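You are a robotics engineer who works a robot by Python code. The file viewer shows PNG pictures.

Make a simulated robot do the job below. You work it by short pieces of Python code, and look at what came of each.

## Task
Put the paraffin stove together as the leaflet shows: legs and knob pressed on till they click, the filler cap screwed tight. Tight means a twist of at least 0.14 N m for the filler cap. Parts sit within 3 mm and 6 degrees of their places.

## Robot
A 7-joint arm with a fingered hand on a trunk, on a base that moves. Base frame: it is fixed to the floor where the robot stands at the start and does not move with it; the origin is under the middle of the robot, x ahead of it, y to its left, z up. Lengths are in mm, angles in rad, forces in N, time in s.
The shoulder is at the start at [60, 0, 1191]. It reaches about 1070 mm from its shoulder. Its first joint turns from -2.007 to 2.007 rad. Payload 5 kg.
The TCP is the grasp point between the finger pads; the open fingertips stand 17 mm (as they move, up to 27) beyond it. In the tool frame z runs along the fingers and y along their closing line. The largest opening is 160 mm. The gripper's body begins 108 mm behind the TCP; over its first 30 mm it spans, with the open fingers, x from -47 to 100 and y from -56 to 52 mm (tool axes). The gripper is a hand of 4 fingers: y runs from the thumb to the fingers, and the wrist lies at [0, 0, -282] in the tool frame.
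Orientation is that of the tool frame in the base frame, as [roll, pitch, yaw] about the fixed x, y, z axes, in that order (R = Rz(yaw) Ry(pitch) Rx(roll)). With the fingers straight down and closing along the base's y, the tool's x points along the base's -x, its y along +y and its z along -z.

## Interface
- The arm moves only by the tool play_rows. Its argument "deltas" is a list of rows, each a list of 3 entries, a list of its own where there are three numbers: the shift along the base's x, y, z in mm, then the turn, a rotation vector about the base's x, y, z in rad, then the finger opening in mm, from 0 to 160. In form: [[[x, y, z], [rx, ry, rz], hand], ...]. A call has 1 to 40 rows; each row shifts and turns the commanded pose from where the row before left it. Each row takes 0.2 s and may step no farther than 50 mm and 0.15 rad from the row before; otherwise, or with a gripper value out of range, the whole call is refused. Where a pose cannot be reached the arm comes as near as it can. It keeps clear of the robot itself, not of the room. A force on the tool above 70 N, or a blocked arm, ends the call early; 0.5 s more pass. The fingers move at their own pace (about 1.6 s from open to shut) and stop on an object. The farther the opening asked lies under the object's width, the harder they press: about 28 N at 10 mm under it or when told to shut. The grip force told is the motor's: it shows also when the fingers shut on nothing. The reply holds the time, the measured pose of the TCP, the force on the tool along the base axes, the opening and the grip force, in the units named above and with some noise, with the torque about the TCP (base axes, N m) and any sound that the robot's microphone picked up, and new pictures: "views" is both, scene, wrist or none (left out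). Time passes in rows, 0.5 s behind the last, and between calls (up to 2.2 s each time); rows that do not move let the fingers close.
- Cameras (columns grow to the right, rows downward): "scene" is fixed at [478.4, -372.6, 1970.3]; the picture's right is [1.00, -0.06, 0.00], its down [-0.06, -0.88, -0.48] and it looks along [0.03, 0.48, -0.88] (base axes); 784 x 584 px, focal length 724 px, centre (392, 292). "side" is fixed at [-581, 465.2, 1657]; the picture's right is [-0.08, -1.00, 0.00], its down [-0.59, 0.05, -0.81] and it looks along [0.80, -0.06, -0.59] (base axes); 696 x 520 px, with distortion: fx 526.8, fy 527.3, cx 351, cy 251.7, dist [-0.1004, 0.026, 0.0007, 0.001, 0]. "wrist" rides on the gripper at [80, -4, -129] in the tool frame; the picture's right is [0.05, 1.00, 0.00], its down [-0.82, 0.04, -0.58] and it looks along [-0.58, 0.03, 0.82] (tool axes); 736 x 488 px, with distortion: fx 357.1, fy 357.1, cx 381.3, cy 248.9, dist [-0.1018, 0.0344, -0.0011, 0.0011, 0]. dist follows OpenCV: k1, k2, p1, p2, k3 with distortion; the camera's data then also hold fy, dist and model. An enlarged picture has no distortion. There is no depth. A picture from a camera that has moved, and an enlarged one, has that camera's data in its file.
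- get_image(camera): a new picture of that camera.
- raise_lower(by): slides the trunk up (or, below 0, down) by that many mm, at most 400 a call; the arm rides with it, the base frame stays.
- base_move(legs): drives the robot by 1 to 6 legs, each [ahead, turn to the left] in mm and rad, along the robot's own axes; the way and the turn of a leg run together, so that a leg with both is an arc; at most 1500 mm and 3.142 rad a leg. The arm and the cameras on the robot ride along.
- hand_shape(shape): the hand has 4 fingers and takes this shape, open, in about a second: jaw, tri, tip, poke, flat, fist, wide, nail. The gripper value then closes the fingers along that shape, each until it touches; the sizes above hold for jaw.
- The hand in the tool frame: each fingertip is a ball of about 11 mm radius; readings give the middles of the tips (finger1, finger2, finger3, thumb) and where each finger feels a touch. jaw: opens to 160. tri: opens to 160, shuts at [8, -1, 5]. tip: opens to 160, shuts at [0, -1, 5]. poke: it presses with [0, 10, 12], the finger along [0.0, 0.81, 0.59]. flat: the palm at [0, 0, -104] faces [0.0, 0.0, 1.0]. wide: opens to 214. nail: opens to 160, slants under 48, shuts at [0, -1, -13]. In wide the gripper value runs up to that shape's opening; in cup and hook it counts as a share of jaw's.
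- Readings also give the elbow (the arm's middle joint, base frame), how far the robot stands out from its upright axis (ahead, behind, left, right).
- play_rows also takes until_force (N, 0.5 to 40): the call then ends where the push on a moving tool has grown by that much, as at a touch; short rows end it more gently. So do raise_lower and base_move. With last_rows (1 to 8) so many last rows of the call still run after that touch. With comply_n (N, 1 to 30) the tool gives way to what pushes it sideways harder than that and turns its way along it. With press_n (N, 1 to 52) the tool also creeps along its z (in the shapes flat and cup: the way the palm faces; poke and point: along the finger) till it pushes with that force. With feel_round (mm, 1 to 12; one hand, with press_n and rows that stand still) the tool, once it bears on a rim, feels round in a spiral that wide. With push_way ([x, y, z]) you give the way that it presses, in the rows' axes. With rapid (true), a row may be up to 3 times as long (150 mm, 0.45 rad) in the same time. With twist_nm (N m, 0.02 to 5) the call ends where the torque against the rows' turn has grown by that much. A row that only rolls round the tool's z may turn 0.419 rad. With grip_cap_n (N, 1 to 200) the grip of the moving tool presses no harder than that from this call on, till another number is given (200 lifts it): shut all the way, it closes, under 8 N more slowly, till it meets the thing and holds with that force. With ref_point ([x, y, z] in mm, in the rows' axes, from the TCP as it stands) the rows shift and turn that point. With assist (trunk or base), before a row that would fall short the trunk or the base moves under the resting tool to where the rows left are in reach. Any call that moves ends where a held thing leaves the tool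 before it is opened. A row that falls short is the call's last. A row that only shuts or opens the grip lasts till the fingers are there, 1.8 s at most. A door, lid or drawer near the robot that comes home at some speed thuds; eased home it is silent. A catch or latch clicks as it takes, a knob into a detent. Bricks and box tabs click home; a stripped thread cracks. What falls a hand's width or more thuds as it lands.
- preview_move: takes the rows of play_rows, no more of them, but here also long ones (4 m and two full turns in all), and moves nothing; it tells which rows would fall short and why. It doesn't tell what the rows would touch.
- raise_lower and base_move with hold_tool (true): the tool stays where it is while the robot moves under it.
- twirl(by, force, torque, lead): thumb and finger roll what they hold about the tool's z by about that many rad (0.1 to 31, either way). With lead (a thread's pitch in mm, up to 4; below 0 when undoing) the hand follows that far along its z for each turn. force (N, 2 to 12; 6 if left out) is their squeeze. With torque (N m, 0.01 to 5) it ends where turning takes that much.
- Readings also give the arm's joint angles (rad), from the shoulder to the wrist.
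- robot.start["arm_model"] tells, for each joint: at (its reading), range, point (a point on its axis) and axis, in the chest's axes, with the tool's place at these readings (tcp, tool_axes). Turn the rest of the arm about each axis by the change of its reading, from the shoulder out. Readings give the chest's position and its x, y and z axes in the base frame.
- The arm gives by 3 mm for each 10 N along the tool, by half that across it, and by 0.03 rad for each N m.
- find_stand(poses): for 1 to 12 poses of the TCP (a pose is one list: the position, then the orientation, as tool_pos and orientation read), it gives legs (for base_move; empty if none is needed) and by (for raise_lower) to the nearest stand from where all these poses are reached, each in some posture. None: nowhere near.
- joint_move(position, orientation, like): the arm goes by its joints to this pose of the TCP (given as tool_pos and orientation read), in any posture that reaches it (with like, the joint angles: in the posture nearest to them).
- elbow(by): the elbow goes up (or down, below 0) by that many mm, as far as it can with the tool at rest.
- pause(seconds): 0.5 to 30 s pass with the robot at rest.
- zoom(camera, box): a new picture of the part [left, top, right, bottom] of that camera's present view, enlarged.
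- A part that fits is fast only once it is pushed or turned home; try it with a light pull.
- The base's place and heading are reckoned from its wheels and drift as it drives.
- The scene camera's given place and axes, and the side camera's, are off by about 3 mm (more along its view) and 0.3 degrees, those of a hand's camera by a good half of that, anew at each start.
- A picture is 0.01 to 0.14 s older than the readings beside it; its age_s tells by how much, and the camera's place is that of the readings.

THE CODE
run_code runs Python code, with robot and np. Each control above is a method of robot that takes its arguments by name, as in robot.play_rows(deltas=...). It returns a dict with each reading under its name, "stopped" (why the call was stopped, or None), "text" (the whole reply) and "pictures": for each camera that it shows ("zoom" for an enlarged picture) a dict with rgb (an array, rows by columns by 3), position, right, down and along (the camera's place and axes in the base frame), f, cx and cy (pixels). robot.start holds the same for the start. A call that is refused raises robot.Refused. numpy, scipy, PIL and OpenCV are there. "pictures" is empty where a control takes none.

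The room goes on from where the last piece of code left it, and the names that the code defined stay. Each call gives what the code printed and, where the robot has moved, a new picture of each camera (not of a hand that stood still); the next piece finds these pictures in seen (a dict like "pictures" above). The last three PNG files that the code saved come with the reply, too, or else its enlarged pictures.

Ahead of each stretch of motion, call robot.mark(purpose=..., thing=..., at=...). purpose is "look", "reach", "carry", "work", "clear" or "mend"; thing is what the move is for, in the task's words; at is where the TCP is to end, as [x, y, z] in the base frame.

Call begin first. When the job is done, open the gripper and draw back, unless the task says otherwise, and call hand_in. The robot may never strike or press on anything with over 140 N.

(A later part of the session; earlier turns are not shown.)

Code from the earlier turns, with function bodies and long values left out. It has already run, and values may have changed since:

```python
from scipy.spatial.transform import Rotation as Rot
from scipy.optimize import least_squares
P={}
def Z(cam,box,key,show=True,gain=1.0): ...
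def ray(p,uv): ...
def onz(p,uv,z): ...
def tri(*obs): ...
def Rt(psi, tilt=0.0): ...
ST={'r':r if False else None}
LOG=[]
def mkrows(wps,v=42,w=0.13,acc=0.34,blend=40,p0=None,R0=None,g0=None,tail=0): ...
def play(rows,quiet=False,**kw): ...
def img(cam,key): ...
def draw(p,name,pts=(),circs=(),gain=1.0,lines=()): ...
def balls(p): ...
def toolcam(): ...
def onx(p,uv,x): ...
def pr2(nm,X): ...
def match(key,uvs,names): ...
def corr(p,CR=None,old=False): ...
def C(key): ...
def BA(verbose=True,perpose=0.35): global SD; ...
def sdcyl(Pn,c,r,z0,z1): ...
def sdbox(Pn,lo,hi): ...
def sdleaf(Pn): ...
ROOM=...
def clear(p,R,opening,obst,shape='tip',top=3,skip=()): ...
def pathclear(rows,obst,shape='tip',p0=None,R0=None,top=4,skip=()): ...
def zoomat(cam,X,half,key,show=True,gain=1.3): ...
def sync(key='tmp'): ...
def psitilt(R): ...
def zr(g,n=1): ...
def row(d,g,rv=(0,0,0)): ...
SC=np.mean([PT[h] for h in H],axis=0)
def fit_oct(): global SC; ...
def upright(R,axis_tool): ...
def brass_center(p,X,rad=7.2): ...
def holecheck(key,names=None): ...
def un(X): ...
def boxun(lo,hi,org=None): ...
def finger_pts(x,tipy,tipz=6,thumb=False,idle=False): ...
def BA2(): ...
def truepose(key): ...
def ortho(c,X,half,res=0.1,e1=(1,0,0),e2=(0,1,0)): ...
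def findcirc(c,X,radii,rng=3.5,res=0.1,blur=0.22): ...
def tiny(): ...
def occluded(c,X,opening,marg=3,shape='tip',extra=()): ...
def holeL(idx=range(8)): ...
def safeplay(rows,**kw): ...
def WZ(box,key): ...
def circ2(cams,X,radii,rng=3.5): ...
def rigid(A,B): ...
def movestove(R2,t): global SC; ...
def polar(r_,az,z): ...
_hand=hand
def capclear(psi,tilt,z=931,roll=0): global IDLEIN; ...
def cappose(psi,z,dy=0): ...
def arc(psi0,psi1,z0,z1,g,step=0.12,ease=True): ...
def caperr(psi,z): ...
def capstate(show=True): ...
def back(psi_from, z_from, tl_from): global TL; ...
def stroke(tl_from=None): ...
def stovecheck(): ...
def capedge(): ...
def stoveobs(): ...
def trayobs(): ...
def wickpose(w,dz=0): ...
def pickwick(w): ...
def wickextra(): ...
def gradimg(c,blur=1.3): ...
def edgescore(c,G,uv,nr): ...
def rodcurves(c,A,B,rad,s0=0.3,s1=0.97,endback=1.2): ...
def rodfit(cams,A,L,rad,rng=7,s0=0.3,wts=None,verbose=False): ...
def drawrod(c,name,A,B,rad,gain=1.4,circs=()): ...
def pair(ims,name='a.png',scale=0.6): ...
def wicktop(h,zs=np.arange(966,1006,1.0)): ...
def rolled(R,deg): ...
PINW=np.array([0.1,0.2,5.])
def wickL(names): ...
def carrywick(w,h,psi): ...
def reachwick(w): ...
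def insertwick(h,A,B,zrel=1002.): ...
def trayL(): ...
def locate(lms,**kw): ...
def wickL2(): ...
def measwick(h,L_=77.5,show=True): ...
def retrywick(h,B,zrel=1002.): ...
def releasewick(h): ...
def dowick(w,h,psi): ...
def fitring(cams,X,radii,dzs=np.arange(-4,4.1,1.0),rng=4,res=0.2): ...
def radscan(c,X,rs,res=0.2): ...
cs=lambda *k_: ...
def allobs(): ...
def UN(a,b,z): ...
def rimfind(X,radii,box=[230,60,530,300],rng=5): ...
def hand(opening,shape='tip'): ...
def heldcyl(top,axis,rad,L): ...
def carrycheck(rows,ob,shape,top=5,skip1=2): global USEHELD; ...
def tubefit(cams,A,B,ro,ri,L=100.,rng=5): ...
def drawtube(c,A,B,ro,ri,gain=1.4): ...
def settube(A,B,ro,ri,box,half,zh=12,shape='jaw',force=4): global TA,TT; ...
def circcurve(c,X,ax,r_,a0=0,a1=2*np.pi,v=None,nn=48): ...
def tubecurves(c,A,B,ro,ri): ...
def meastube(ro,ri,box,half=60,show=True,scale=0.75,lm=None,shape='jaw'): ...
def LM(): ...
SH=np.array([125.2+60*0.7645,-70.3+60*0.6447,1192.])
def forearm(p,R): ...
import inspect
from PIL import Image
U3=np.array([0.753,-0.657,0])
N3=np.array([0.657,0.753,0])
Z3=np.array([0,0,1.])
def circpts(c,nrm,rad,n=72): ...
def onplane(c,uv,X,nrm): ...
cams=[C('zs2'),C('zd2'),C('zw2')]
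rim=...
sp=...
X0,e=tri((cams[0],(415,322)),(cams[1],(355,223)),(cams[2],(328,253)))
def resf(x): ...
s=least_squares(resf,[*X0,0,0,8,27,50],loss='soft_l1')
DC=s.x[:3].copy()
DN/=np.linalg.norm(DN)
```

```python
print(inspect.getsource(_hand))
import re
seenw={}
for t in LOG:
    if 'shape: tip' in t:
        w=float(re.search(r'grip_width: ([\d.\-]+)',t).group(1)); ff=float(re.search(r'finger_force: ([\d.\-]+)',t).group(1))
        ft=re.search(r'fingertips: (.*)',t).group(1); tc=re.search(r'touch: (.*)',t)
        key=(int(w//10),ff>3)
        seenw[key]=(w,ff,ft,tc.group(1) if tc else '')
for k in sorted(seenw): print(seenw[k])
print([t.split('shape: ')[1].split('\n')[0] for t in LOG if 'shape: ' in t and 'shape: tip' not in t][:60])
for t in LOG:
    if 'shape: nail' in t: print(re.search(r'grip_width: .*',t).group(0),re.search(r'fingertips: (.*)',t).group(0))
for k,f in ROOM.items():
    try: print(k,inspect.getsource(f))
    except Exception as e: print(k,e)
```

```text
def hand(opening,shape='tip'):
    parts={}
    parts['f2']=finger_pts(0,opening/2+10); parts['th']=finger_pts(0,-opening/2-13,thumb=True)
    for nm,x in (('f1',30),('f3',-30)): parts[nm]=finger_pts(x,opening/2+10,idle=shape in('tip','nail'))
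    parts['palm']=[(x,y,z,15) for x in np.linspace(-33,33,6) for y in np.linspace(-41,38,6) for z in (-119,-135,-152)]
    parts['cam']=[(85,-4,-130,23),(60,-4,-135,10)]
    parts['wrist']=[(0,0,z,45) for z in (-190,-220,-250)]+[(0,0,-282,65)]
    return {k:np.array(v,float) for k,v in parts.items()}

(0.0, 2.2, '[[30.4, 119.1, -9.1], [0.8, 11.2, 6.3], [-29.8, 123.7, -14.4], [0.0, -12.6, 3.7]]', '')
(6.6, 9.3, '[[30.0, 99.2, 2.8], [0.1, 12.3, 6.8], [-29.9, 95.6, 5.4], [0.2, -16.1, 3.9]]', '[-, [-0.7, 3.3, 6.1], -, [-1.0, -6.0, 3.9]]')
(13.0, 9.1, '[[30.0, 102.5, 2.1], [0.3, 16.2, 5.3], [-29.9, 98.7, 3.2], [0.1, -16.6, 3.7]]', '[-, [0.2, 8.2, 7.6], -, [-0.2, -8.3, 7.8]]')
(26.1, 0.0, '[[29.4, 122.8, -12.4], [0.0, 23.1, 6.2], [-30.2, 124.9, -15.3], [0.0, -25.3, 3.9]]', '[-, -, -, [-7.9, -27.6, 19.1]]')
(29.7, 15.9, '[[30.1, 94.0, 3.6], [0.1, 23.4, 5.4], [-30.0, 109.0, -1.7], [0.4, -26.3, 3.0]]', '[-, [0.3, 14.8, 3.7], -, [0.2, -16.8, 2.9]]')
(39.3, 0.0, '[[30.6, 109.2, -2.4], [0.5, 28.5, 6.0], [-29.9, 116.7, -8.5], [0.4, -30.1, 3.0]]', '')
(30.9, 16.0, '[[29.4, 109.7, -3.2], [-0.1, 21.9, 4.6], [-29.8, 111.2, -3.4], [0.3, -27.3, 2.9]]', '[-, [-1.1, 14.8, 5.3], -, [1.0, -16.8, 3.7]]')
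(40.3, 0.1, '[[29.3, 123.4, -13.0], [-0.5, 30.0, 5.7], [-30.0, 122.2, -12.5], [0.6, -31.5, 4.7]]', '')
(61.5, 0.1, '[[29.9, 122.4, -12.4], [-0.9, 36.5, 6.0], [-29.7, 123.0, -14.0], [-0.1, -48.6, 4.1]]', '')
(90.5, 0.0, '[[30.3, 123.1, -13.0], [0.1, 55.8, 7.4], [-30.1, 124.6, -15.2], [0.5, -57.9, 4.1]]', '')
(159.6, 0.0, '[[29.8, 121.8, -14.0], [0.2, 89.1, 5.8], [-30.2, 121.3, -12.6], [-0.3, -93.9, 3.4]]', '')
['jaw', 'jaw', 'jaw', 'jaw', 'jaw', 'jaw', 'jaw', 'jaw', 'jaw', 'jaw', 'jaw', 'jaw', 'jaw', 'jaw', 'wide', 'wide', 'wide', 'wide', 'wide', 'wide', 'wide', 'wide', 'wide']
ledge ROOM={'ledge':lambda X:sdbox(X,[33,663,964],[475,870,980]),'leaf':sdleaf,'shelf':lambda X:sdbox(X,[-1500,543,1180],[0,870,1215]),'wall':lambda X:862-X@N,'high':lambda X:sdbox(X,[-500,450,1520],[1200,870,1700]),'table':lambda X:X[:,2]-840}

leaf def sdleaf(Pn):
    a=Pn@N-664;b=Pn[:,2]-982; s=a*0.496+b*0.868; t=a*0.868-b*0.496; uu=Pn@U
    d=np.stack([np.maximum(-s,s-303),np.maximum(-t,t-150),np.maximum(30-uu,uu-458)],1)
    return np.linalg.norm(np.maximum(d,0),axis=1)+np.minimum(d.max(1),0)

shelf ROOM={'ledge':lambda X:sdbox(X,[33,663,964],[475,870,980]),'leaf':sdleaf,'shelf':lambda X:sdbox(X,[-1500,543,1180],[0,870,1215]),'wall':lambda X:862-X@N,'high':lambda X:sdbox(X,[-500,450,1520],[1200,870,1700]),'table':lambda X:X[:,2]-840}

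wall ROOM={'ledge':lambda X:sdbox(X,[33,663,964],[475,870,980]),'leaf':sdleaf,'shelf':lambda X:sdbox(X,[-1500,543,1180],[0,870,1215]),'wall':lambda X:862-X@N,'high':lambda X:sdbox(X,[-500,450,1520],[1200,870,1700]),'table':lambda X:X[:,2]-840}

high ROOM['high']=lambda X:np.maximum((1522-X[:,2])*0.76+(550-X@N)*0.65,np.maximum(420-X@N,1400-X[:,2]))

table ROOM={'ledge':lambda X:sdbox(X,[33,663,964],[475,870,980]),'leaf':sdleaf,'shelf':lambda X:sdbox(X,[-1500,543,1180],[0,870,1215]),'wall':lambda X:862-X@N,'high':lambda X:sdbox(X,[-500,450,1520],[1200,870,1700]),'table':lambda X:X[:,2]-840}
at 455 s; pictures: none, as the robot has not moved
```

```python
def elbowof(p,R):
    Wp=p-282*R[:,2]; d=Wp-SH; L=np.linalg.norm(d); h=np.sqrt(max(392**2-(L/2)**2,0)); upv=np.array([0,0,1.])-d*d[2]/L**2; upv/=np.linalg.norm(upv)
    return Wp,SH+d/2+h*upv,L
def armclear(p,R,ob,rad=48):
    Wp,E,L=elbowof(p,R); Pn=np.array([Wp+(E-Wp)*s for s in np.linspace(0,1,20)])
    res=[(round(float((o(Pn) if callable(o) else sdcyl(Pn,*o)).min()-rad),1),nm) for nm,o in list(ob.items())+list(ROOM.items())]
    f=(Wp-E)/np.linalg.norm(Wp-E)
    return round(L),sorted(res)[:2],round(float(np.degrees(np.arccos(f@R[:,2]))))
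def sdtable(X):
    return sdbox(X,[-1500,280,800],[833.5,870,840])
ROOM['table']=sdtable
ob=allobs()
DM=DC*[1,1,0]+[0,0,855.7]
print('pick')
for psi in (-145,-153,-160,-170):
    for tl in (-32,-36,-40):
        R=Rt(psi,tl); p=DM+[0,0,1]-R@PINW
        print(psi,tl,armclear(p,R,ob),[x for x in clear(p,R,110,ob,'tip',top=5) if x[1] not in('th','f2')][:2])
print('place')
for (uu,nn) in ((690,700),(670,690),(660,660)):
  for az in (155,163,170):
    for tl in (55,60):
        R=Rt(az-180,tl); p=UN(uu,nn,890)-R@PINW
        print(uu,nn,az,tl,armclear(p,R,ob),clear(p,R,100,ob,'tip',top=3))
```

```text
pick
-145 -32 (761, [(38.0, 'casingS'), (43.8, 'outerS')], 46) [(31.5, 'f3', 'table'), (64.3, 'f1', 'table')]
-145 -36 (749, [(32.5, 'casingS'), (39.0, 'outerS')], 40) [(28.6, 'f3', 'table'), (64.1, 'f1', 'table')]
-145 -40 (739, [(23.2, 'casingS'), (31.2, 'outerS')], 36) [(25.6, 'f3', 'table'), (61.1, 'wrist', 'casingS')]
-153 -32 (750, [(39.8, 'casingS'), (46.1, 'outerS')], 39) [(25.3, 'f3', 'table'), (62.2, 'f1', 'table')]
-153 -36 (737, [(30.8, 'casingS'), (38.3, 'outerS')], 33) [(22.5, 'f3', 'table'), (59.1, 'wrist', 'casingS')]
-153 -40 (725, [(19.1, 'casingS'), (27.4, 'outerS')], 28) [(19.5, 'f3', 'table'), (44.2, 'wrist', 'casingS')]
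-160 -32 (742, [(39.8, 'casingS'), (47.2, 'outerS')], 35) [(19.3, 'f3', 'table'), (59.5, 'f1', 'table')]
-160 -36 (728, [(29.0, 'casingS'), (36.9, 'outerS')], 28) [(16.8, 'f3', 'table'), (50.4, 'wrist', 'casingS')]
-160 -40 (715, [(16.0, 'casingS'), (24.7, 'outerS')], 22) [(14.1, 'f3', 'table'), (33.8, 'wrist', 'casingS')]
-170 -32 (736, [(41.2, 'casingS'), (48.5, 'outerS')], 31) [(9.6, 'f3', 'table'), (54.0, 'f1', 'table')]
-170 -36 (721, [(29.0, 'casingS'), (37.9, 'outerS')], 23) [(7.6, 'f3', 'table'), (45.6, 'wrist', 'casingS')]
-170 -40 (708, [(15.0, 'casingS'), (23.8, 'outerS')], 16) [(5.4, 'f3', 'table'), (27.9, 'wrist', 'casingS')]
place
690 700 155 55 (644, [(14.6, 'leaf'), (32.2, 'ledge')], 35) [(-2.4, 'wrist', 'leaf'), (11.1, 'wrist', 'ledge'), (24.8, 'f1', 'table')]
690 700 155 60 (640, [(7.1, 'leaf'), (14.9, 'ledge')], 39) [(-9.9, 'wrist', 'leaf'), (-5.3, 'wrist', 'ledge'), (21.0, 'cam', 'table')]
690 700 163 55 (624, [(42.6, 'leaf'), (47.8, 'ledge')], 29) [(24.8, 'f1', 'table'), (25.6, 'wrist', 'leaf'), (27.1, 'wrist', 'ledge')]
690 700 163 60 (618, [(35.5, 'leaf'), (36.7, 'ledge')], 34) [(16.2, 'wrist', 'ledge'), (18.5, 'wrist', 'leaf'), (21.0, 'cam', 'table')]
690 700 170 55 (611, [(23.3, 'casingS'), (38.5, 'outerS')], 24) [(14.1, 'wrist', 'casingS'), (18.3, 'cam', 'tank'), (24.8, 'f1', 'table')]
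690 700 170 60 (604, [(20.8, 'casingS'), (36.2, 'outerS')], 30) [(13.2, 'wrist', 'casingS'), (18.3, 'cam', 'tank'), (21.0, 'cam', 'table')]
670 690 155 55 (626, [(23.0, 'leaf'), (36.4, 'ledge')], 36) [(4.6, 'wrist', 'ledge'), (6.0, 'wrist', 'leaf'), (24.8, 'f1', 'table')]
670 690 155 60 (622, [(15.8, 'leaf'), (20.7, 'ledge')], 40) [(-8.2, 'wrist', 'ledge'), (-2.1, 'wrist', 'leaf'), (21.0, 'cam', 'table')]
670 690 163 55 (606, [(49.7, 'leaf'), (53.2, 'casingS')], 30) [(21.2, 'wrist', 'ledge'), (24.8, 'f1', 'table'), (27.2, 'cam', 'tank')]
670 690 163 60 (600, [(44.0, 'leaf'), (44.6, 'ledge')], 36) [(14.3, 'wrist', 'ledge'), (20.5, 'palm', 'tank'), (21.0, 'cam', 'table')]
670 690 170 55 (592, [(27.7, 'casingS'), (42.9, 'outerS')], 26) [(9.2, 'cam', 'tank'), (14.9, 'wrist', 'casingS'), (22.6, 'palm', 'tank')]
670 690 170 60 (585, [(27.2, 'casingS'), (43.1, 'outerS')], 33) [(9.1, 'cam', 'tank'), (13.3, 'palm', 'tank'), (15.9, 'wrist', 'casingS')]
660 660 155 55 (596, [(49.0, 'leaf'), (53.8, 'ledge')], 36) [(16.4, 'wrist', 'ledge'), (17.5, 'palm', 'tank'), (19.9, 'palm', 'ledge')]
660 660 155 60 (592, [(41.8, 'leaf'), (42.5, 'ledge')], 41) [(7.8, 'palm', 'tank'), (11.0, 'wrist', 'ledge'), (17.1, 'th', 'tank')]
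660 660 163 55 (576, [(39.4, 'casingS'), (55.3, 'outerS')], 31) [(-0.4, 'cam', 'tank'), (14.2, 'palm', 'tank'), (23.4, 'th', 'tank')]
660 660 163 60 (570, [(42.8, 'casingS'), (58.7, 'outerS')], 38) [(-0.4, 'cam', 'tank'), (3.5, 'palm', 'tank'), (18.8, 'th', 'tank')]
660 660 170 55 (562, [(12.9, 'casingS'), (28.8, 'outerS')], 28) [(-19.0, 'cam', 'tank'), (-2.6, 'wrist', 'casingS'), (13.3, 'wrist', 'outerS')]
660 660 170 60 (556, [(16.8, 'casingS'), (32.7, 'outerS')], 35) [(-19.0, 'cam', 'tank'), (0.8, 'wrist', 'casingS'), (3.5, 'palm', 'tank')]
at 455 s; pictures: none, as the robot has not moved
```

```python
sync(); HELD=None
Rp=Rt(-157,-37); pp=DM+[0,0,1]-Rp@PINW
ph=pp+[0,0,32]
rows=mkrows([(ph+[-25,10,45],Rp,116),(ph,Rp,116)],v=30,w=0.11,acc=0.25,blend=40,tail=1)
ob=allobs(); ob['spr']=(DC,50,840,857.5); ob['spig']=(DC,31,840,865.5)
print(len(rows),pathclear(rows,ob,top=5))
def armpath(rows,ob,p0=None,R0=None):
    p=(ST['p'] if p0 is None else np.array(p0,float)).copy();R=ST['R'] if R0 is None else R0;out=[]
    for d_,rv,g in rows:
        p=p+np.array(d_);R=Rot.from_rotvec(rv).as_matrix()@R; out.append(armclear(p,R,ob))
    return 'L',min(o[0] for o in out),max(o[0] for o in out),'clear',min(o[1][0] for o in out),'ang',min(o[2] for o in out)
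print(armpath(rows,ob))
print(clear(pp,Rp,116,ob,top=5))
```

```text
15 [(24.2, 13, 'f2', 'spr'), (25.3, 13, 'th', 'spr'), (32.1, 13, 'f2', 'spig'), (33.8, 13, 'th', 'spig'), (36.4, 13, 'th', 'table')]
('L', 683, 724, 'clear', (52.4, 'casingS'), 'ang', 28)
[(4.4, 'th', 'table'), (4.9, 'f2', 'table'), (6.8, 'f2', 'spr'), (8.2, 'th', 'spr'), (18.6, 'f3', 'table')]
at 455 s; pictures: none, as the robot has not moved
```

```python
robot.mark(purpose='mend',thing='flame spreader',at=[float(x) for x in pp])
r=play(rows)
sync()
c=WZ([200,90,560,400],'w11')
d,s=findcirc(c,DC,[49.9],rng=5,res=0.2); d2,s2=findcirc(c,DC+[0,0,8],[28.0],rng=5,res=0.2); print(d,s,d2,s2,ST['p']-pp)
draw(c,'w2.png',circs=[(DC,50),(DC+[0,0,8],28)])
```

```text
t 458.1 pos [1048.8, 24.8, 892.2] psi -156.8 z [ 0.55  0.23 -0.8 ] F [0.2, -0.1, 0.8] M [0.0, -0.02, 0.01] w 114.6 ff 0.2 stop None
    fingertips: [[29.7, 124.6, -14.9], [-0.2, 68.2, 6.8], [-30.1, 123.3, -14.4], [-0.1, -69.7, 4.5]]
    joint angles: [0.691, 1.176, -0.049, 0.984, 0.532, 0.531, 0.508]
    joints allow a turn about the tool's z of: [2.793, -4.363]
    stops so far: 1
[ 0.  -0.4  0. ] 0.9186927676200867 [ 0.  -0.4  0. ] 0.823133111000061 [ 0.46  0.19 32.66]
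at 458 s; pictures: scene, wrist, side, w2.png
```

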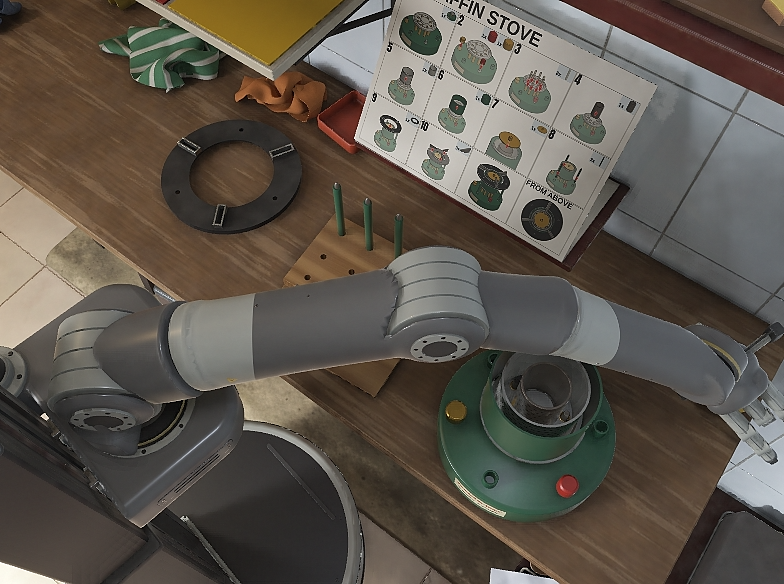

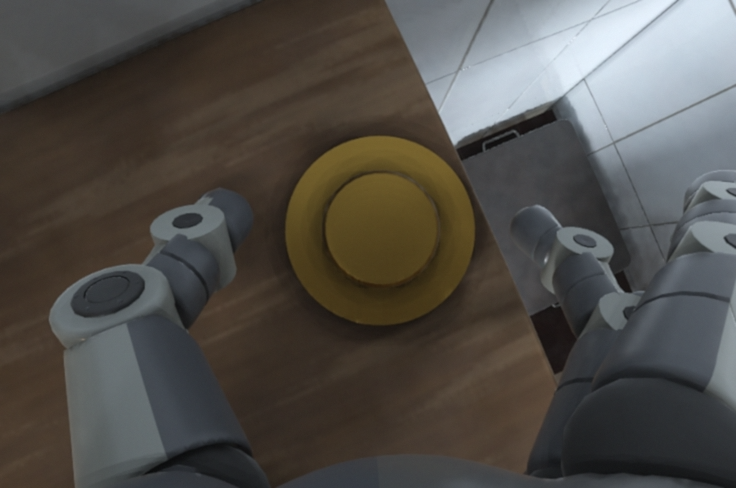

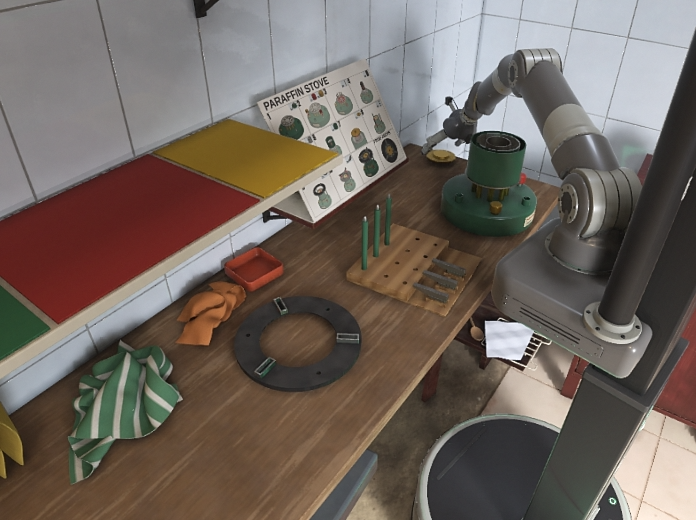

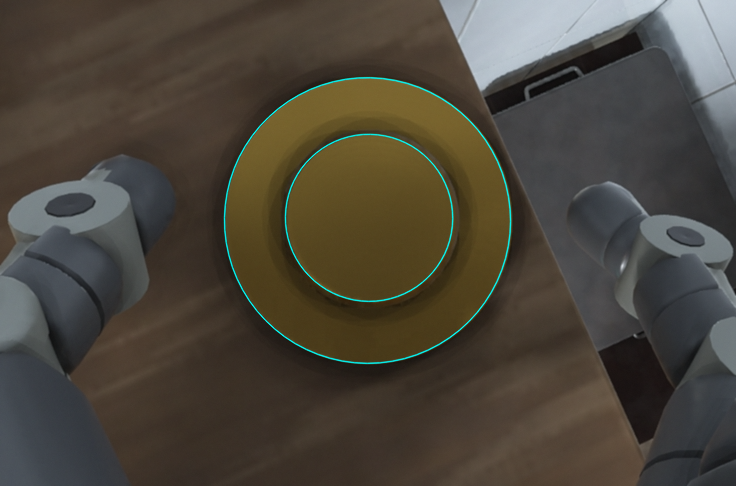

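```python
dd=pp+[0,-0.4,0]-ST['p']
rows=[row([dd[0]/2,dd[1]/2,-10],114),row([dd[0]/2,dd[1]/2,-10],111)]+[row([0,0,z],110) for z in (-5,-3,-2,-2,-1.5,-1)]
r=play(rows,until_force=2.0)
sync()
c=WZ([200,90,560,400],'w11')
d,s=findcirc(c,DC,[49.9],rng=5,res=0.2); print(d,s,ST['p']-pp, radscan(c,DC+d,np.arange(48,52,0.1)))
print('disk mid in tool',ST['R'].T@(DM+d-ST['p']))
draw(c,'w2.png',circs=[(DC+d,50),(DC+d+[0,0,8],28)])
```

```text
t 460.3 pos [1048.9, 24.8, 859.7] psi -156.8 z [ 0.55  0.23 -0.8 ] F [-0.4, 0.5, 0.6] M [0.02, 0.04, -0.01] w 110.7 ff 0.1 stop None
    fingertips: [[29.7, 124.6, -14.9], [0.2, 63.9, 7.2], [-30.1, 125.0, -14.4], [-0.1, -68.0, 4.1]]
    joint angles: [0.702, 1.236, -0.026, 0.956, 0.548, 0.496, 0.49]
    joints allow a turn about the tool's z of: [2.793, -4.363]
    stops so far: 1
[-0.6  1.   0. ] 0.9371018409729004 [-0.2   1.24 -1.03] [(48.9, 0.33), (50.1, 0.96), (51.3, 0.48), (51.5, 0.41), (51.7, 0.34)]
disk mid in tool [-0.25  0.27  4.7 ]
at 460 s; pictures: scene, wrist, side, w2.png
```

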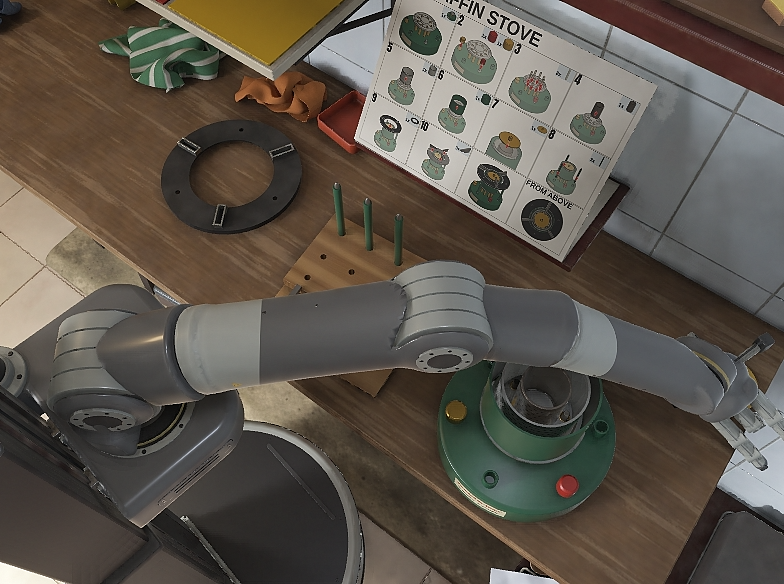

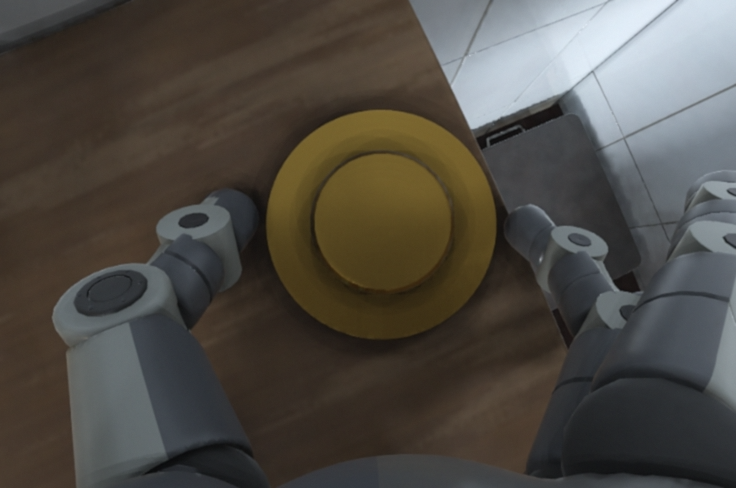

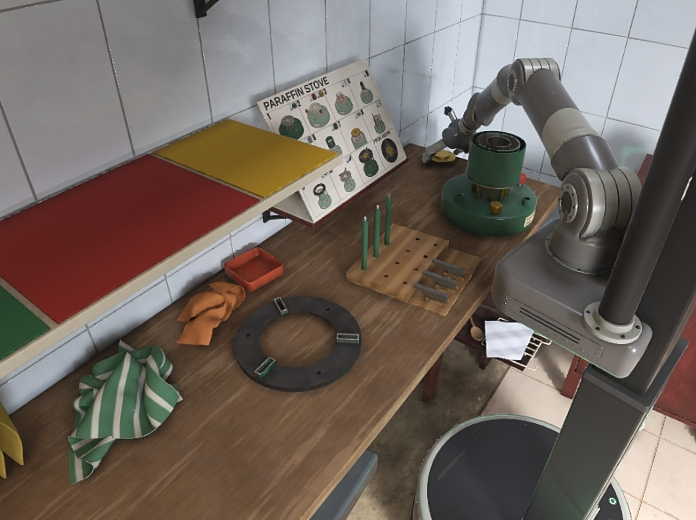

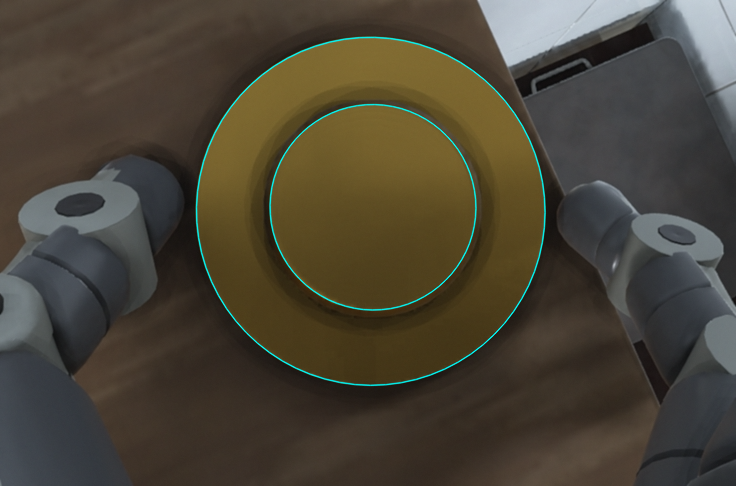

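```python
r=play(zr(85,3),grip_cap_n=8)
sync()
c=WZ([200,90,560,400],'w11')
d,s=findcirc(c,DC,[50.05],rng=5,res=0.2); print(d,s,ST['p']-pp)
print('disk mid in tool',ST['R'].T@(DM+d-ST['p']))
draw(c,'w2.png',circs=[(DC+d,50),(DC+d+[0,0,8],28)])
```

```text
t 461.8 pos [1048.9, 25.0, 859.5] psi -156.8 z [ 0.55  0.23 -0.8 ] F [0.2, 0.5, 0.8] M [0.01, -0.01, 0.02] w 94.1 ff 8.1 stop None
    mean force: [0.02, 0.04, 0.21]
    fingertips: [[30.0, 105.4, -0.1], [0.0, 56.2, 6.3], [-30.5, 104.0, 0.0], [-0.3, -60.9, 3.2]]
    touch: [-, [-0.2, 49.3, 6.5], -, [-0.4, -51.4, 5.2]]
    joint angles: [0.702, 1.237, -0.026, 0.955, 0.548, 0.496, 0.49]
    joints allow a turn about the tool's z of: [2.793, -4.363]
    stops so far: 1
[-0.8  1.4  0. ] 0.9086306095123291 [-0.11  1.41 -1.23]
disk mid in tool [-0.27 -0.06  4.43]
at 462 s; pictures: scene, wrist, side, w2.png
```

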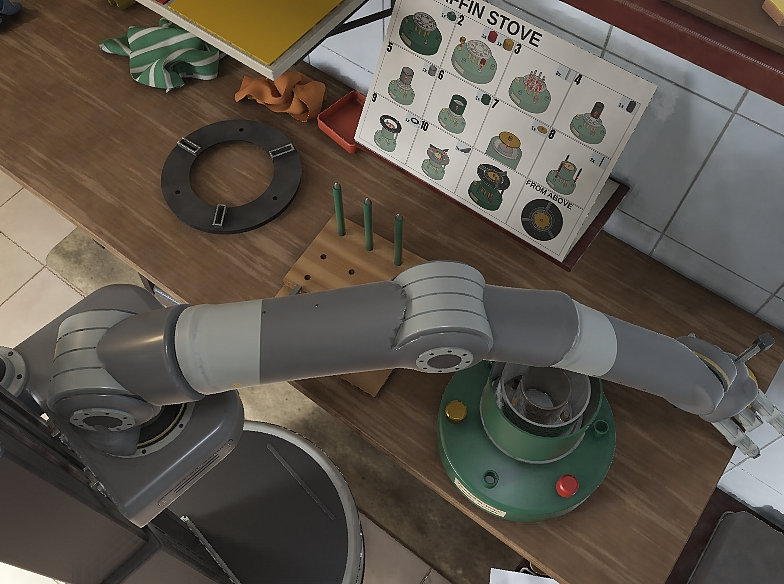

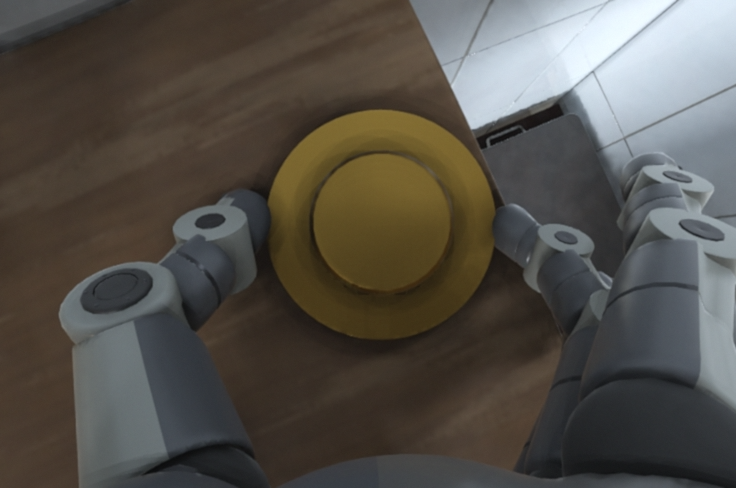

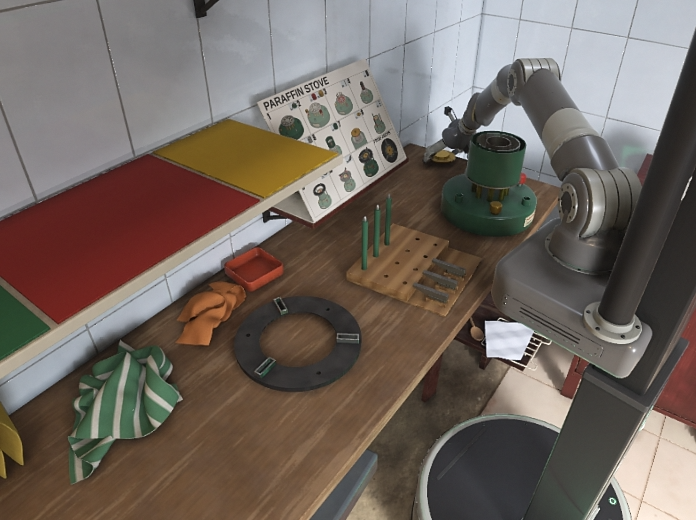

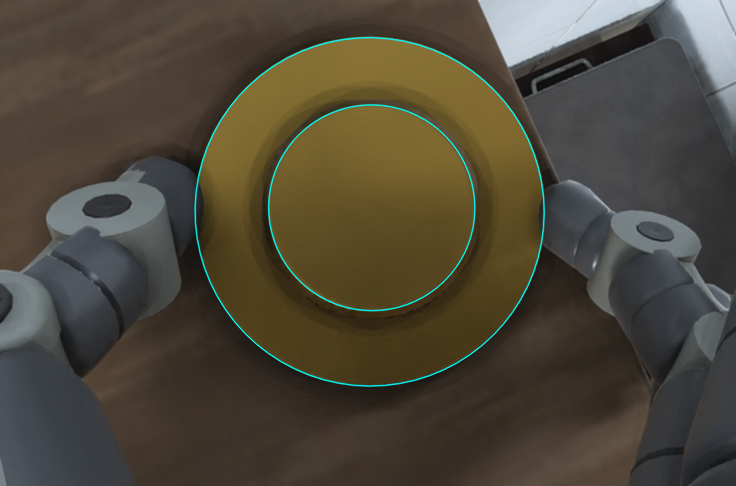

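```python
R_g=ST['R'].copy(); DT=np.array([-0.3,-0.3,4.8]); DA=R_g.T@Z3   # disk centre and spigot direction in the tool frame
p0=ST['p'].copy()
p1=p0+[0,0,42]-45*U3
robot.mark(purpose='mend',thing='flame spreader',at=[float(x) for x in p1])
rows=mkrows([(p0+[0,0,28],None,85),(p1,None,85)],v=12,acc=0.3,blend=12,tail=1)
ob=allobs(); print(len(rows),armpath(rows,ob))
r=play(rows)
sync()
c=WZ([200,90,560,400],'w11')
draw(c,'w2.png',circs=[(ST['p']+ST['R']@(DT+DA*1.5),50,ST['R']@DA),(ST['p']+ST['R']@(DT+DA*9.5),28,ST['R']@DA)])
```

```text
11 ('L', 690, 728, 'clear', (27.0, 'casingS'), 'ang', 24)
t 464.4 pos [1013.7, 53.6, 899.4] psi -156.9 z [ 0.55  0.23 -0.8 ] F [0.3, 0.3, -0.9] M [0.02, 0.02, -0.01] w 108.4 ff 8.7 stop None
    fingertips: [[29.8, 98.4, 4.8], [-0.1, 57.7, 5.9], [-29.6, 96.4, 4.6], [-0.3, -60.9, 3.2]]
    touch: [-, [-1.0, 49.6, 6.4], -, [-0.2, -49.9, 4.8]]
    joint angles: [0.672, 1.066, 0.0, 1.189, 0.585, 0.405, 0.503]
    joints allow a turn about the tool's z of: [2.967, -4.538]
    stops so far: 1
at 464 s; pictures: scene, wrist, side, w2.png
```

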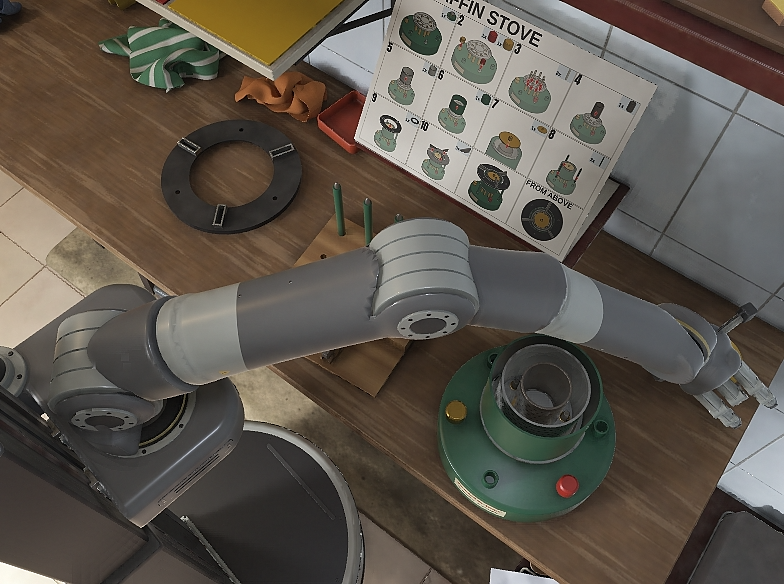

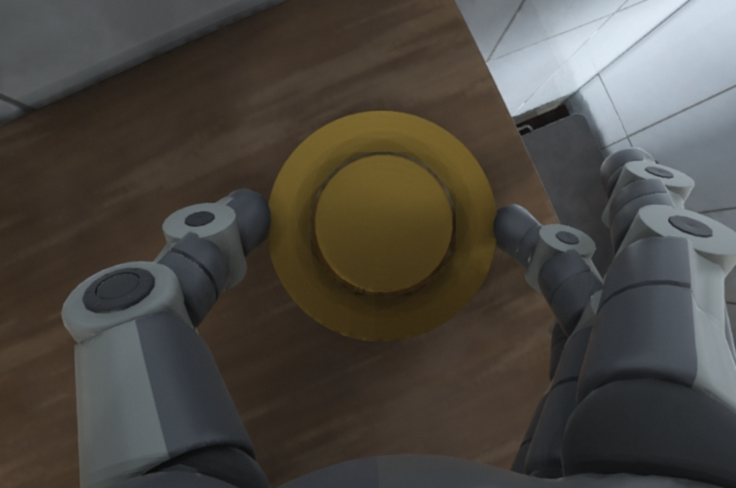

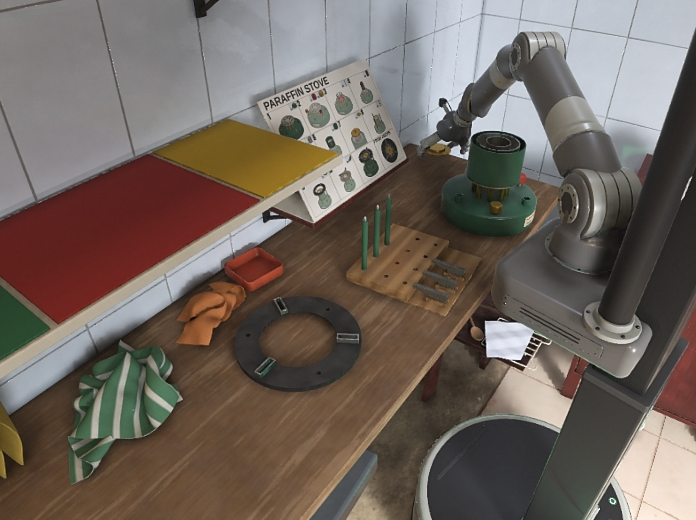

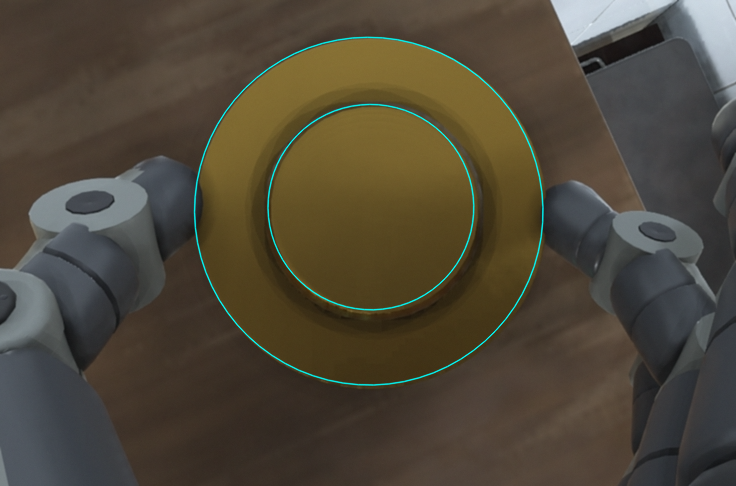

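```python
c2=WZ([200,90,560,400],'w12')
Image.fromarray(np.concatenate([c['rgb'][100:400,:250],c2['rgb'][100:400,:250],c['rgb'][100:400,490:],c2['rgb'][100:400,490:]],1)).save('cmp.png')
tiny()
Image.fromarray(np.concatenate([c['rgb'][100:400,:250],c2['rgb'][100:400,:250],c['rgb'][100:400,490:],c2['rgb'][100:400,490:]],1)).save('cmp.png')
HELD=np.concatenate([heldcyl(DT+DA*2,DA,50,4.1),heldcyl(DT+DA*9.5,DA,30,6),heldcyl(DT-DA*10,DA,8,6)])
IDLEIN=True
az=164; tl=60
Rf=Rt(az-180,tl); site=UN(712,712,890.5)
pf=site-Rf@DT
print('theta',np.degrees(np.arccos((Rf@DA)[2])))
# mid: half roll about a tool axis leaning between the two
zmid=Rf[:,2]*0.6+ST['R'][:,2]*0.4; zmid/=np.linalg.norm(zmid)
ym=np.array([0,0,1.])-zmid*zmid[2]; ym/=np.linalg.norm(ym); Rm=np.stack([np.cross(ym,zmid),ym,zmid],1)
p0=ST['p'].copy()
rows=mkrows([(0.5*(p0+pf)+[0,0,28],Rm,85),(pf+[0,0,12],Rf,85)],v=14,w=0.11,acc=0.25,blend=20)
ob=allobs(); USEHELD=True
print(len(rows),pathclear([[a,b,100] for a,b,_ in rows],ob,top=8),armpath(rows,ob))
USEHELD=False
```

```text
theta 97.00135886364511
29 [(12.9, 27, 'held', 'table'), (14.2, 13, 'wrist', 'casingS'), (16.5, 13, 'th', 'table'), (21.6, 28, 'wrist', 'leaf'), (22.7, 28, 'wrist', 'ledge'), (25.2, 28, 'f1', 'table'), (28.3, 0, 'f3', 'table'), (28.4, 13, 'wrist', 'outerS')] ('L', 635, 689, 'clear', (30.6, 'casingS'), 'ang', 9)
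at 464 s; pictures: t.png, cmp.png
```

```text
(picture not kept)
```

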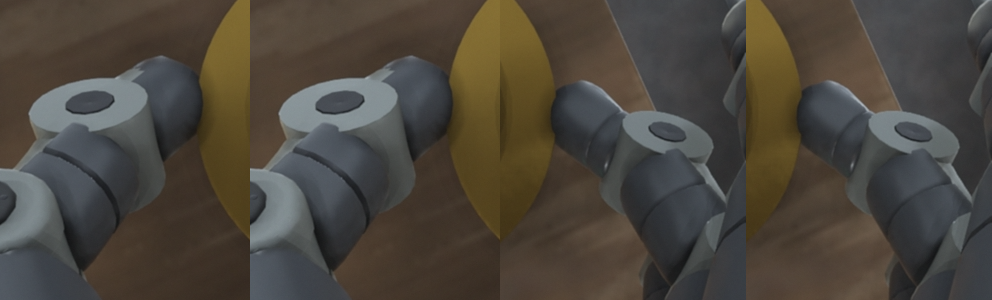

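```python
def dirv(az,el): a,e=np.radians([az,el]); return np.array([np.cos(a)*np.cos(e),np.sin(a)*np.cos(e),np.sin(e)])
zmid=dirv(-5,-57)
ym=np.array([0,0,1.])-zmid*zmid[2]; ym/=np.linalg.norm(ym); Rm=np.stack([np.cross(ym,zmid),ym,zmid],1)
rows=mkrows([(0.5*(p0+pf)+[0,0,24],Rm,85),(pf+[0,0,20],Rt(-20,48),85),(pf+[0,0,10],Rf,85)],v=14,w=0.11,acc=0.25,blend=20)
USEHELD=True
print(len(rows),pathclear([[a,b,100] for a,b,_ in rows],ob,top=8),armpath(rows,ob))
USEHELD=False
# pivot path check
hd=dirv(az-180,0)
def pivot_pose(th,tilt,site_xy):
    t=np.radians(th); c_=site_xy*[1,1,0]+hd*50*(np.cos(t)-np.cos(np.radians(97)))+[0,0,840+50*np.sin(t)+1.5*abs(np.cos(t))]
    R=Rt(az-180,tilt); return c_-R@DT,R
for th,tilt in ((97,60),(110,58),(120,53),(130,45),(140,33),(150,18),(155,10)):
    p_,R_=pivot_pose(th,tilt,site); print(th,tilt,'spin',th-37-tilt,p_.round(),clear(p_,R_,100,ob,top=3),armclear(p_,R_,ob))
```

```text
30 [(10.9, 29, 'held', 'table'), (20.7, 29, 'wrist', 'leaf'), (21.2, 29, 'wrist', 'ledge'), (23.2, 29, 'f1', 'table'), (27.6, 13, 'th', 'table'), (28.1, 0, 'f3', 'table'), (31.0, 29, 'cam', 'table'), (35.6, 0, 'wrist', 'casingS')] ('L', 635, 697, 'clear', (37.7, 'leaf'), 'ang', 24)
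97 60 spin 0 [1000.   70.  892.] [(12.5, 'f1', 'table'), (13.6, 'wrist', 'ledge'), (15.7, 'wrist', 'leaf')] (638, [(30.6, 'ledge'), (32.7, 'leaf')], 31)
110 58 spin 15 [989.  73. 890.] [(10.7, 'f1', 'table'), (19.1, 'wrist', 'leaf'), (19.2, 'wrist', 'ledge')] (631, [(36.1, 'leaf'), (36.2, 'ledge')], 30)
120 53 spin 30 [982.  75. 887.] [(8.7, 'f1', 'table'), (26.7, 'wrist', 'leaf'), (30.9, 'wrist', 'ledge')] (633, [(43.7, 'leaf'), (45.7, 'casingS')], 26)
130 45 spin 48 [975.  77. 882.] [(6.7, 'f1', 'table'), (26.6, 'th', 'table'), (27.2, 'f2', 'table')] (644, [(53.7, 'casingS'), (55.4, 'leaf')], 22)
140 33 spin 70 [970.  78. 877.] [(5.6, 'f1', 'table'), (20.8, 'th', 'table'), (21.1, 'f2', 'table')] (674, [(72.5, 'casingS'), (76.6, 'leaf')], 27)
150 18 spin 95 [967.  79. 871.] [(5.7, 'f1', 'table'), (14.0, 'th', 'table'), (14.1, 'f2', 'table')] (726, [(92.4, 'casingS'), (101.3, 'outerS')], 48)
155 10 spin 108 [965.  80. 867.] [(6.0, 'f1', 'table'), (10.2, 'th', 'table'), (10.3, 'f2', 'table')] (759, [(88.5, 'casingS'), (95.3, 'outerS')], 63)
at 464 s; pictures: none, as the robot has not moved
```

```python
robot.mark(purpose='mend',thing='flame spreader',at=[float(x) for x in pf])
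r=play(rows)
sync()
c=WZ([200,90,560,400],'w11')
draw(c,'w2.png',circs=[(ST['p']+ST['R']@(DT+DA*1.5),50,ST['R']@DA),(ST['p']+ST['R']@(DT+DA*9.5),28,ST['R']@DA)])
```

```text
t 471.0 pos [1001.0, 67.0, 903.8] psi -16.3 z [ 0.83 -0.24 -0.5 ] F [0.5, 1.0, 0.4] M [0.02, 0.02, 0.0] w 108.2 ff 8.1 stop None
    fingertips: [[29.8, 98.4, 4.8], [1.0, 57.2, 5.8], [-29.6, 96.4, 4.6], [-0.1, -59.6, 4.1]]
    touch: [-, [0.0, 49.0, 6.7], -, [0.7, -49.4, 5.0]]
    joint angles: [-0.199, 1.417, -1.014, 1.452, -0.218, -0.157, -0.03]
    joints allow a turn about the tool's z of: [5.061, -2.618]
    stops so far: 1
at 471 s; pictures: scene, wrist, side, w2.png
```

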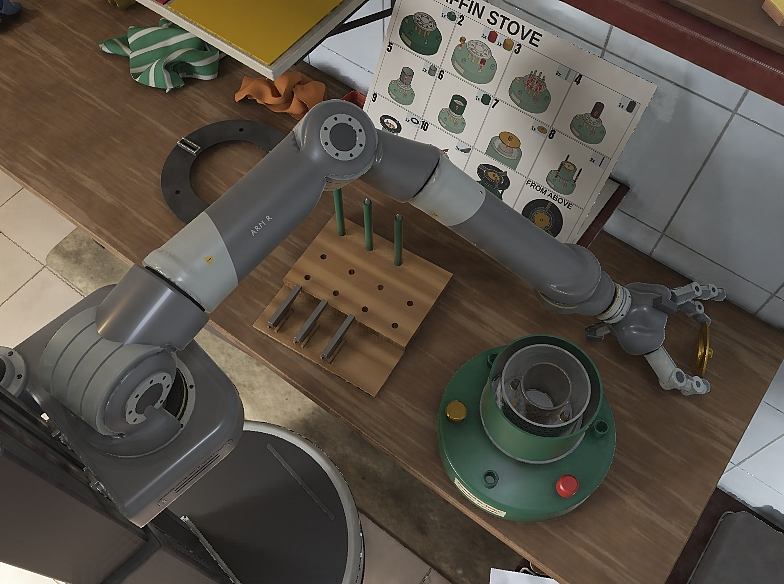

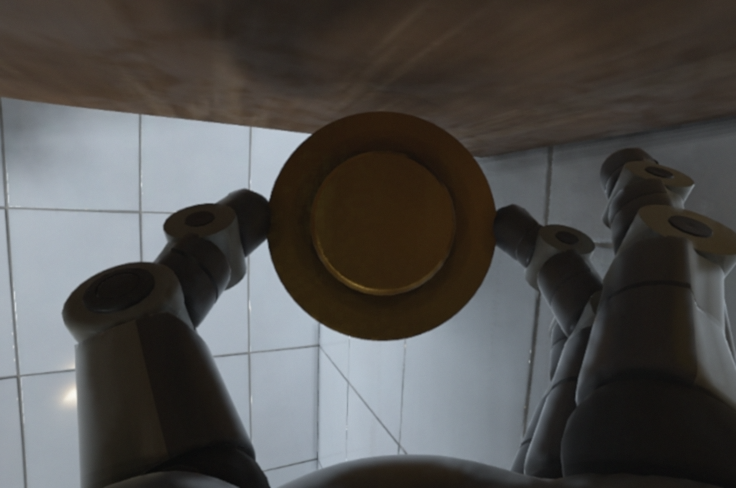

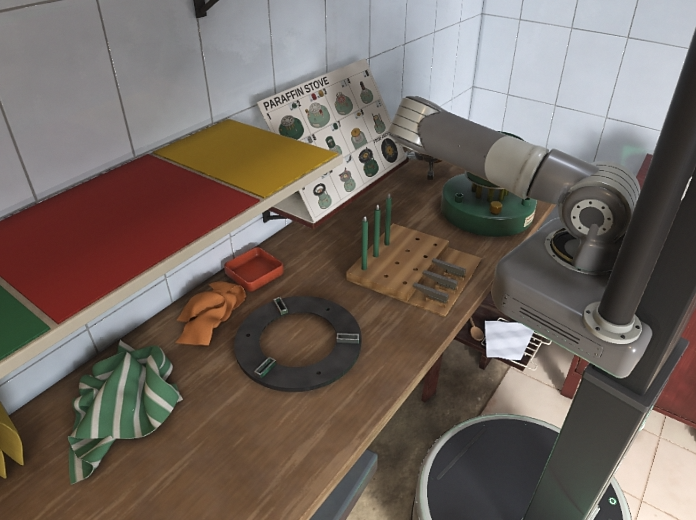

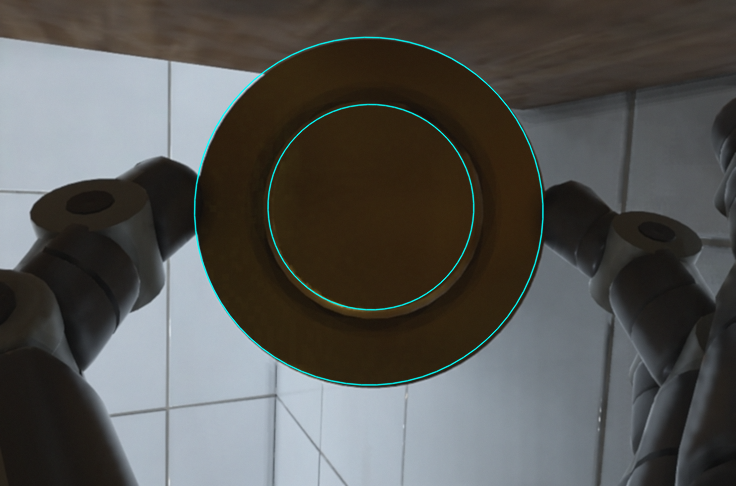

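```python
E=np.array(ST['r']['elbow']); Wp=ST['p']-282*ST['R'][:,2]
print(E,E@U3,E@N3,Wp,Wp@U3,Wp@N3)
def realarm(E,Wp,ob):
    for nm_,A,B,rad in (('fore',Wp,E,45),('upper',E,SH,58)):
        Pn=np.array([A+(B-A)*s for s in np.linspace(0,1,30)])
        print(nm_,sorted([(round(float((o(Pn) if callable(o) else sdcyl(Pn,*o)).min()-rad),1),nm) for nm,o in list(ob.items())+list(ROOM.items())])[:4])
realarm(E,Wp,ob)
print(robot.start['arm_model'])
Z('scene',[400,130,660,330],'a',show=True)
Z('side',[330,70,520,215],'b',show=True)
Z('scene',[640,265,784,405],'c',show=True)
```

```text
[ 435.3  249.8 1230.6] 163.66230000000002 474.0915 [ 764.87  136.9  1042.72] 486.0031941748456 605.606132768686
fore [(40.5, 'leaf'), (40.7, 'ledge'), (60.8, 'casingS'), (76.7, 'outerS')]
upper [(120.3, 'shelf'), (171.4, 'leg1'), (177.3, 'leg2'), (179.8, 'leg0')]
{'at': [0.79779, 0.3927, 0.20595, 1.34111, -0.59638, 1.69873, -2.68275], 'range': [[-1.95477, 1.95477], [-0.31416, 2.70526], [-2.56563, 2.56563], [0.03491, 2.56563], [-2.86234, 2.86234], [-2.86234, 2.86234], [-3.00197, 3.00197]], 'point': [[60.0, 0.1, -99.9], [59.9, 0.1, 0.1], [91.0, -31.7, 107.3], [194.1, -125.9, 342.7], [300.3, -201.5, 362.2], [519.0, -349.6, 321.0], [519.0, -349.6, 251.0]], 'axis': [[0.0, -0.0001, -1.0], [0.7159, 0.6982, 0.0], [0.2672, -0.2739, 0.9239], [0.5689, 0.8187, 0.0782], [0.8182, -0.5538, -0.1544], [0.7764, 0.3834, -0.5002], [0.0, -0.0002, -1.0]], 'slides': [False, False, False, False, False, False, False], 'tcp': [519.0, -349.6, 39.2], 'tool_axes': [[-1.0, 0.0, 0.0], [0.0, 1.0, -0.0002], [0.0, -0.0002, -1.0]]}
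at 471 s; pictures: a.png, b.png, c.png
```

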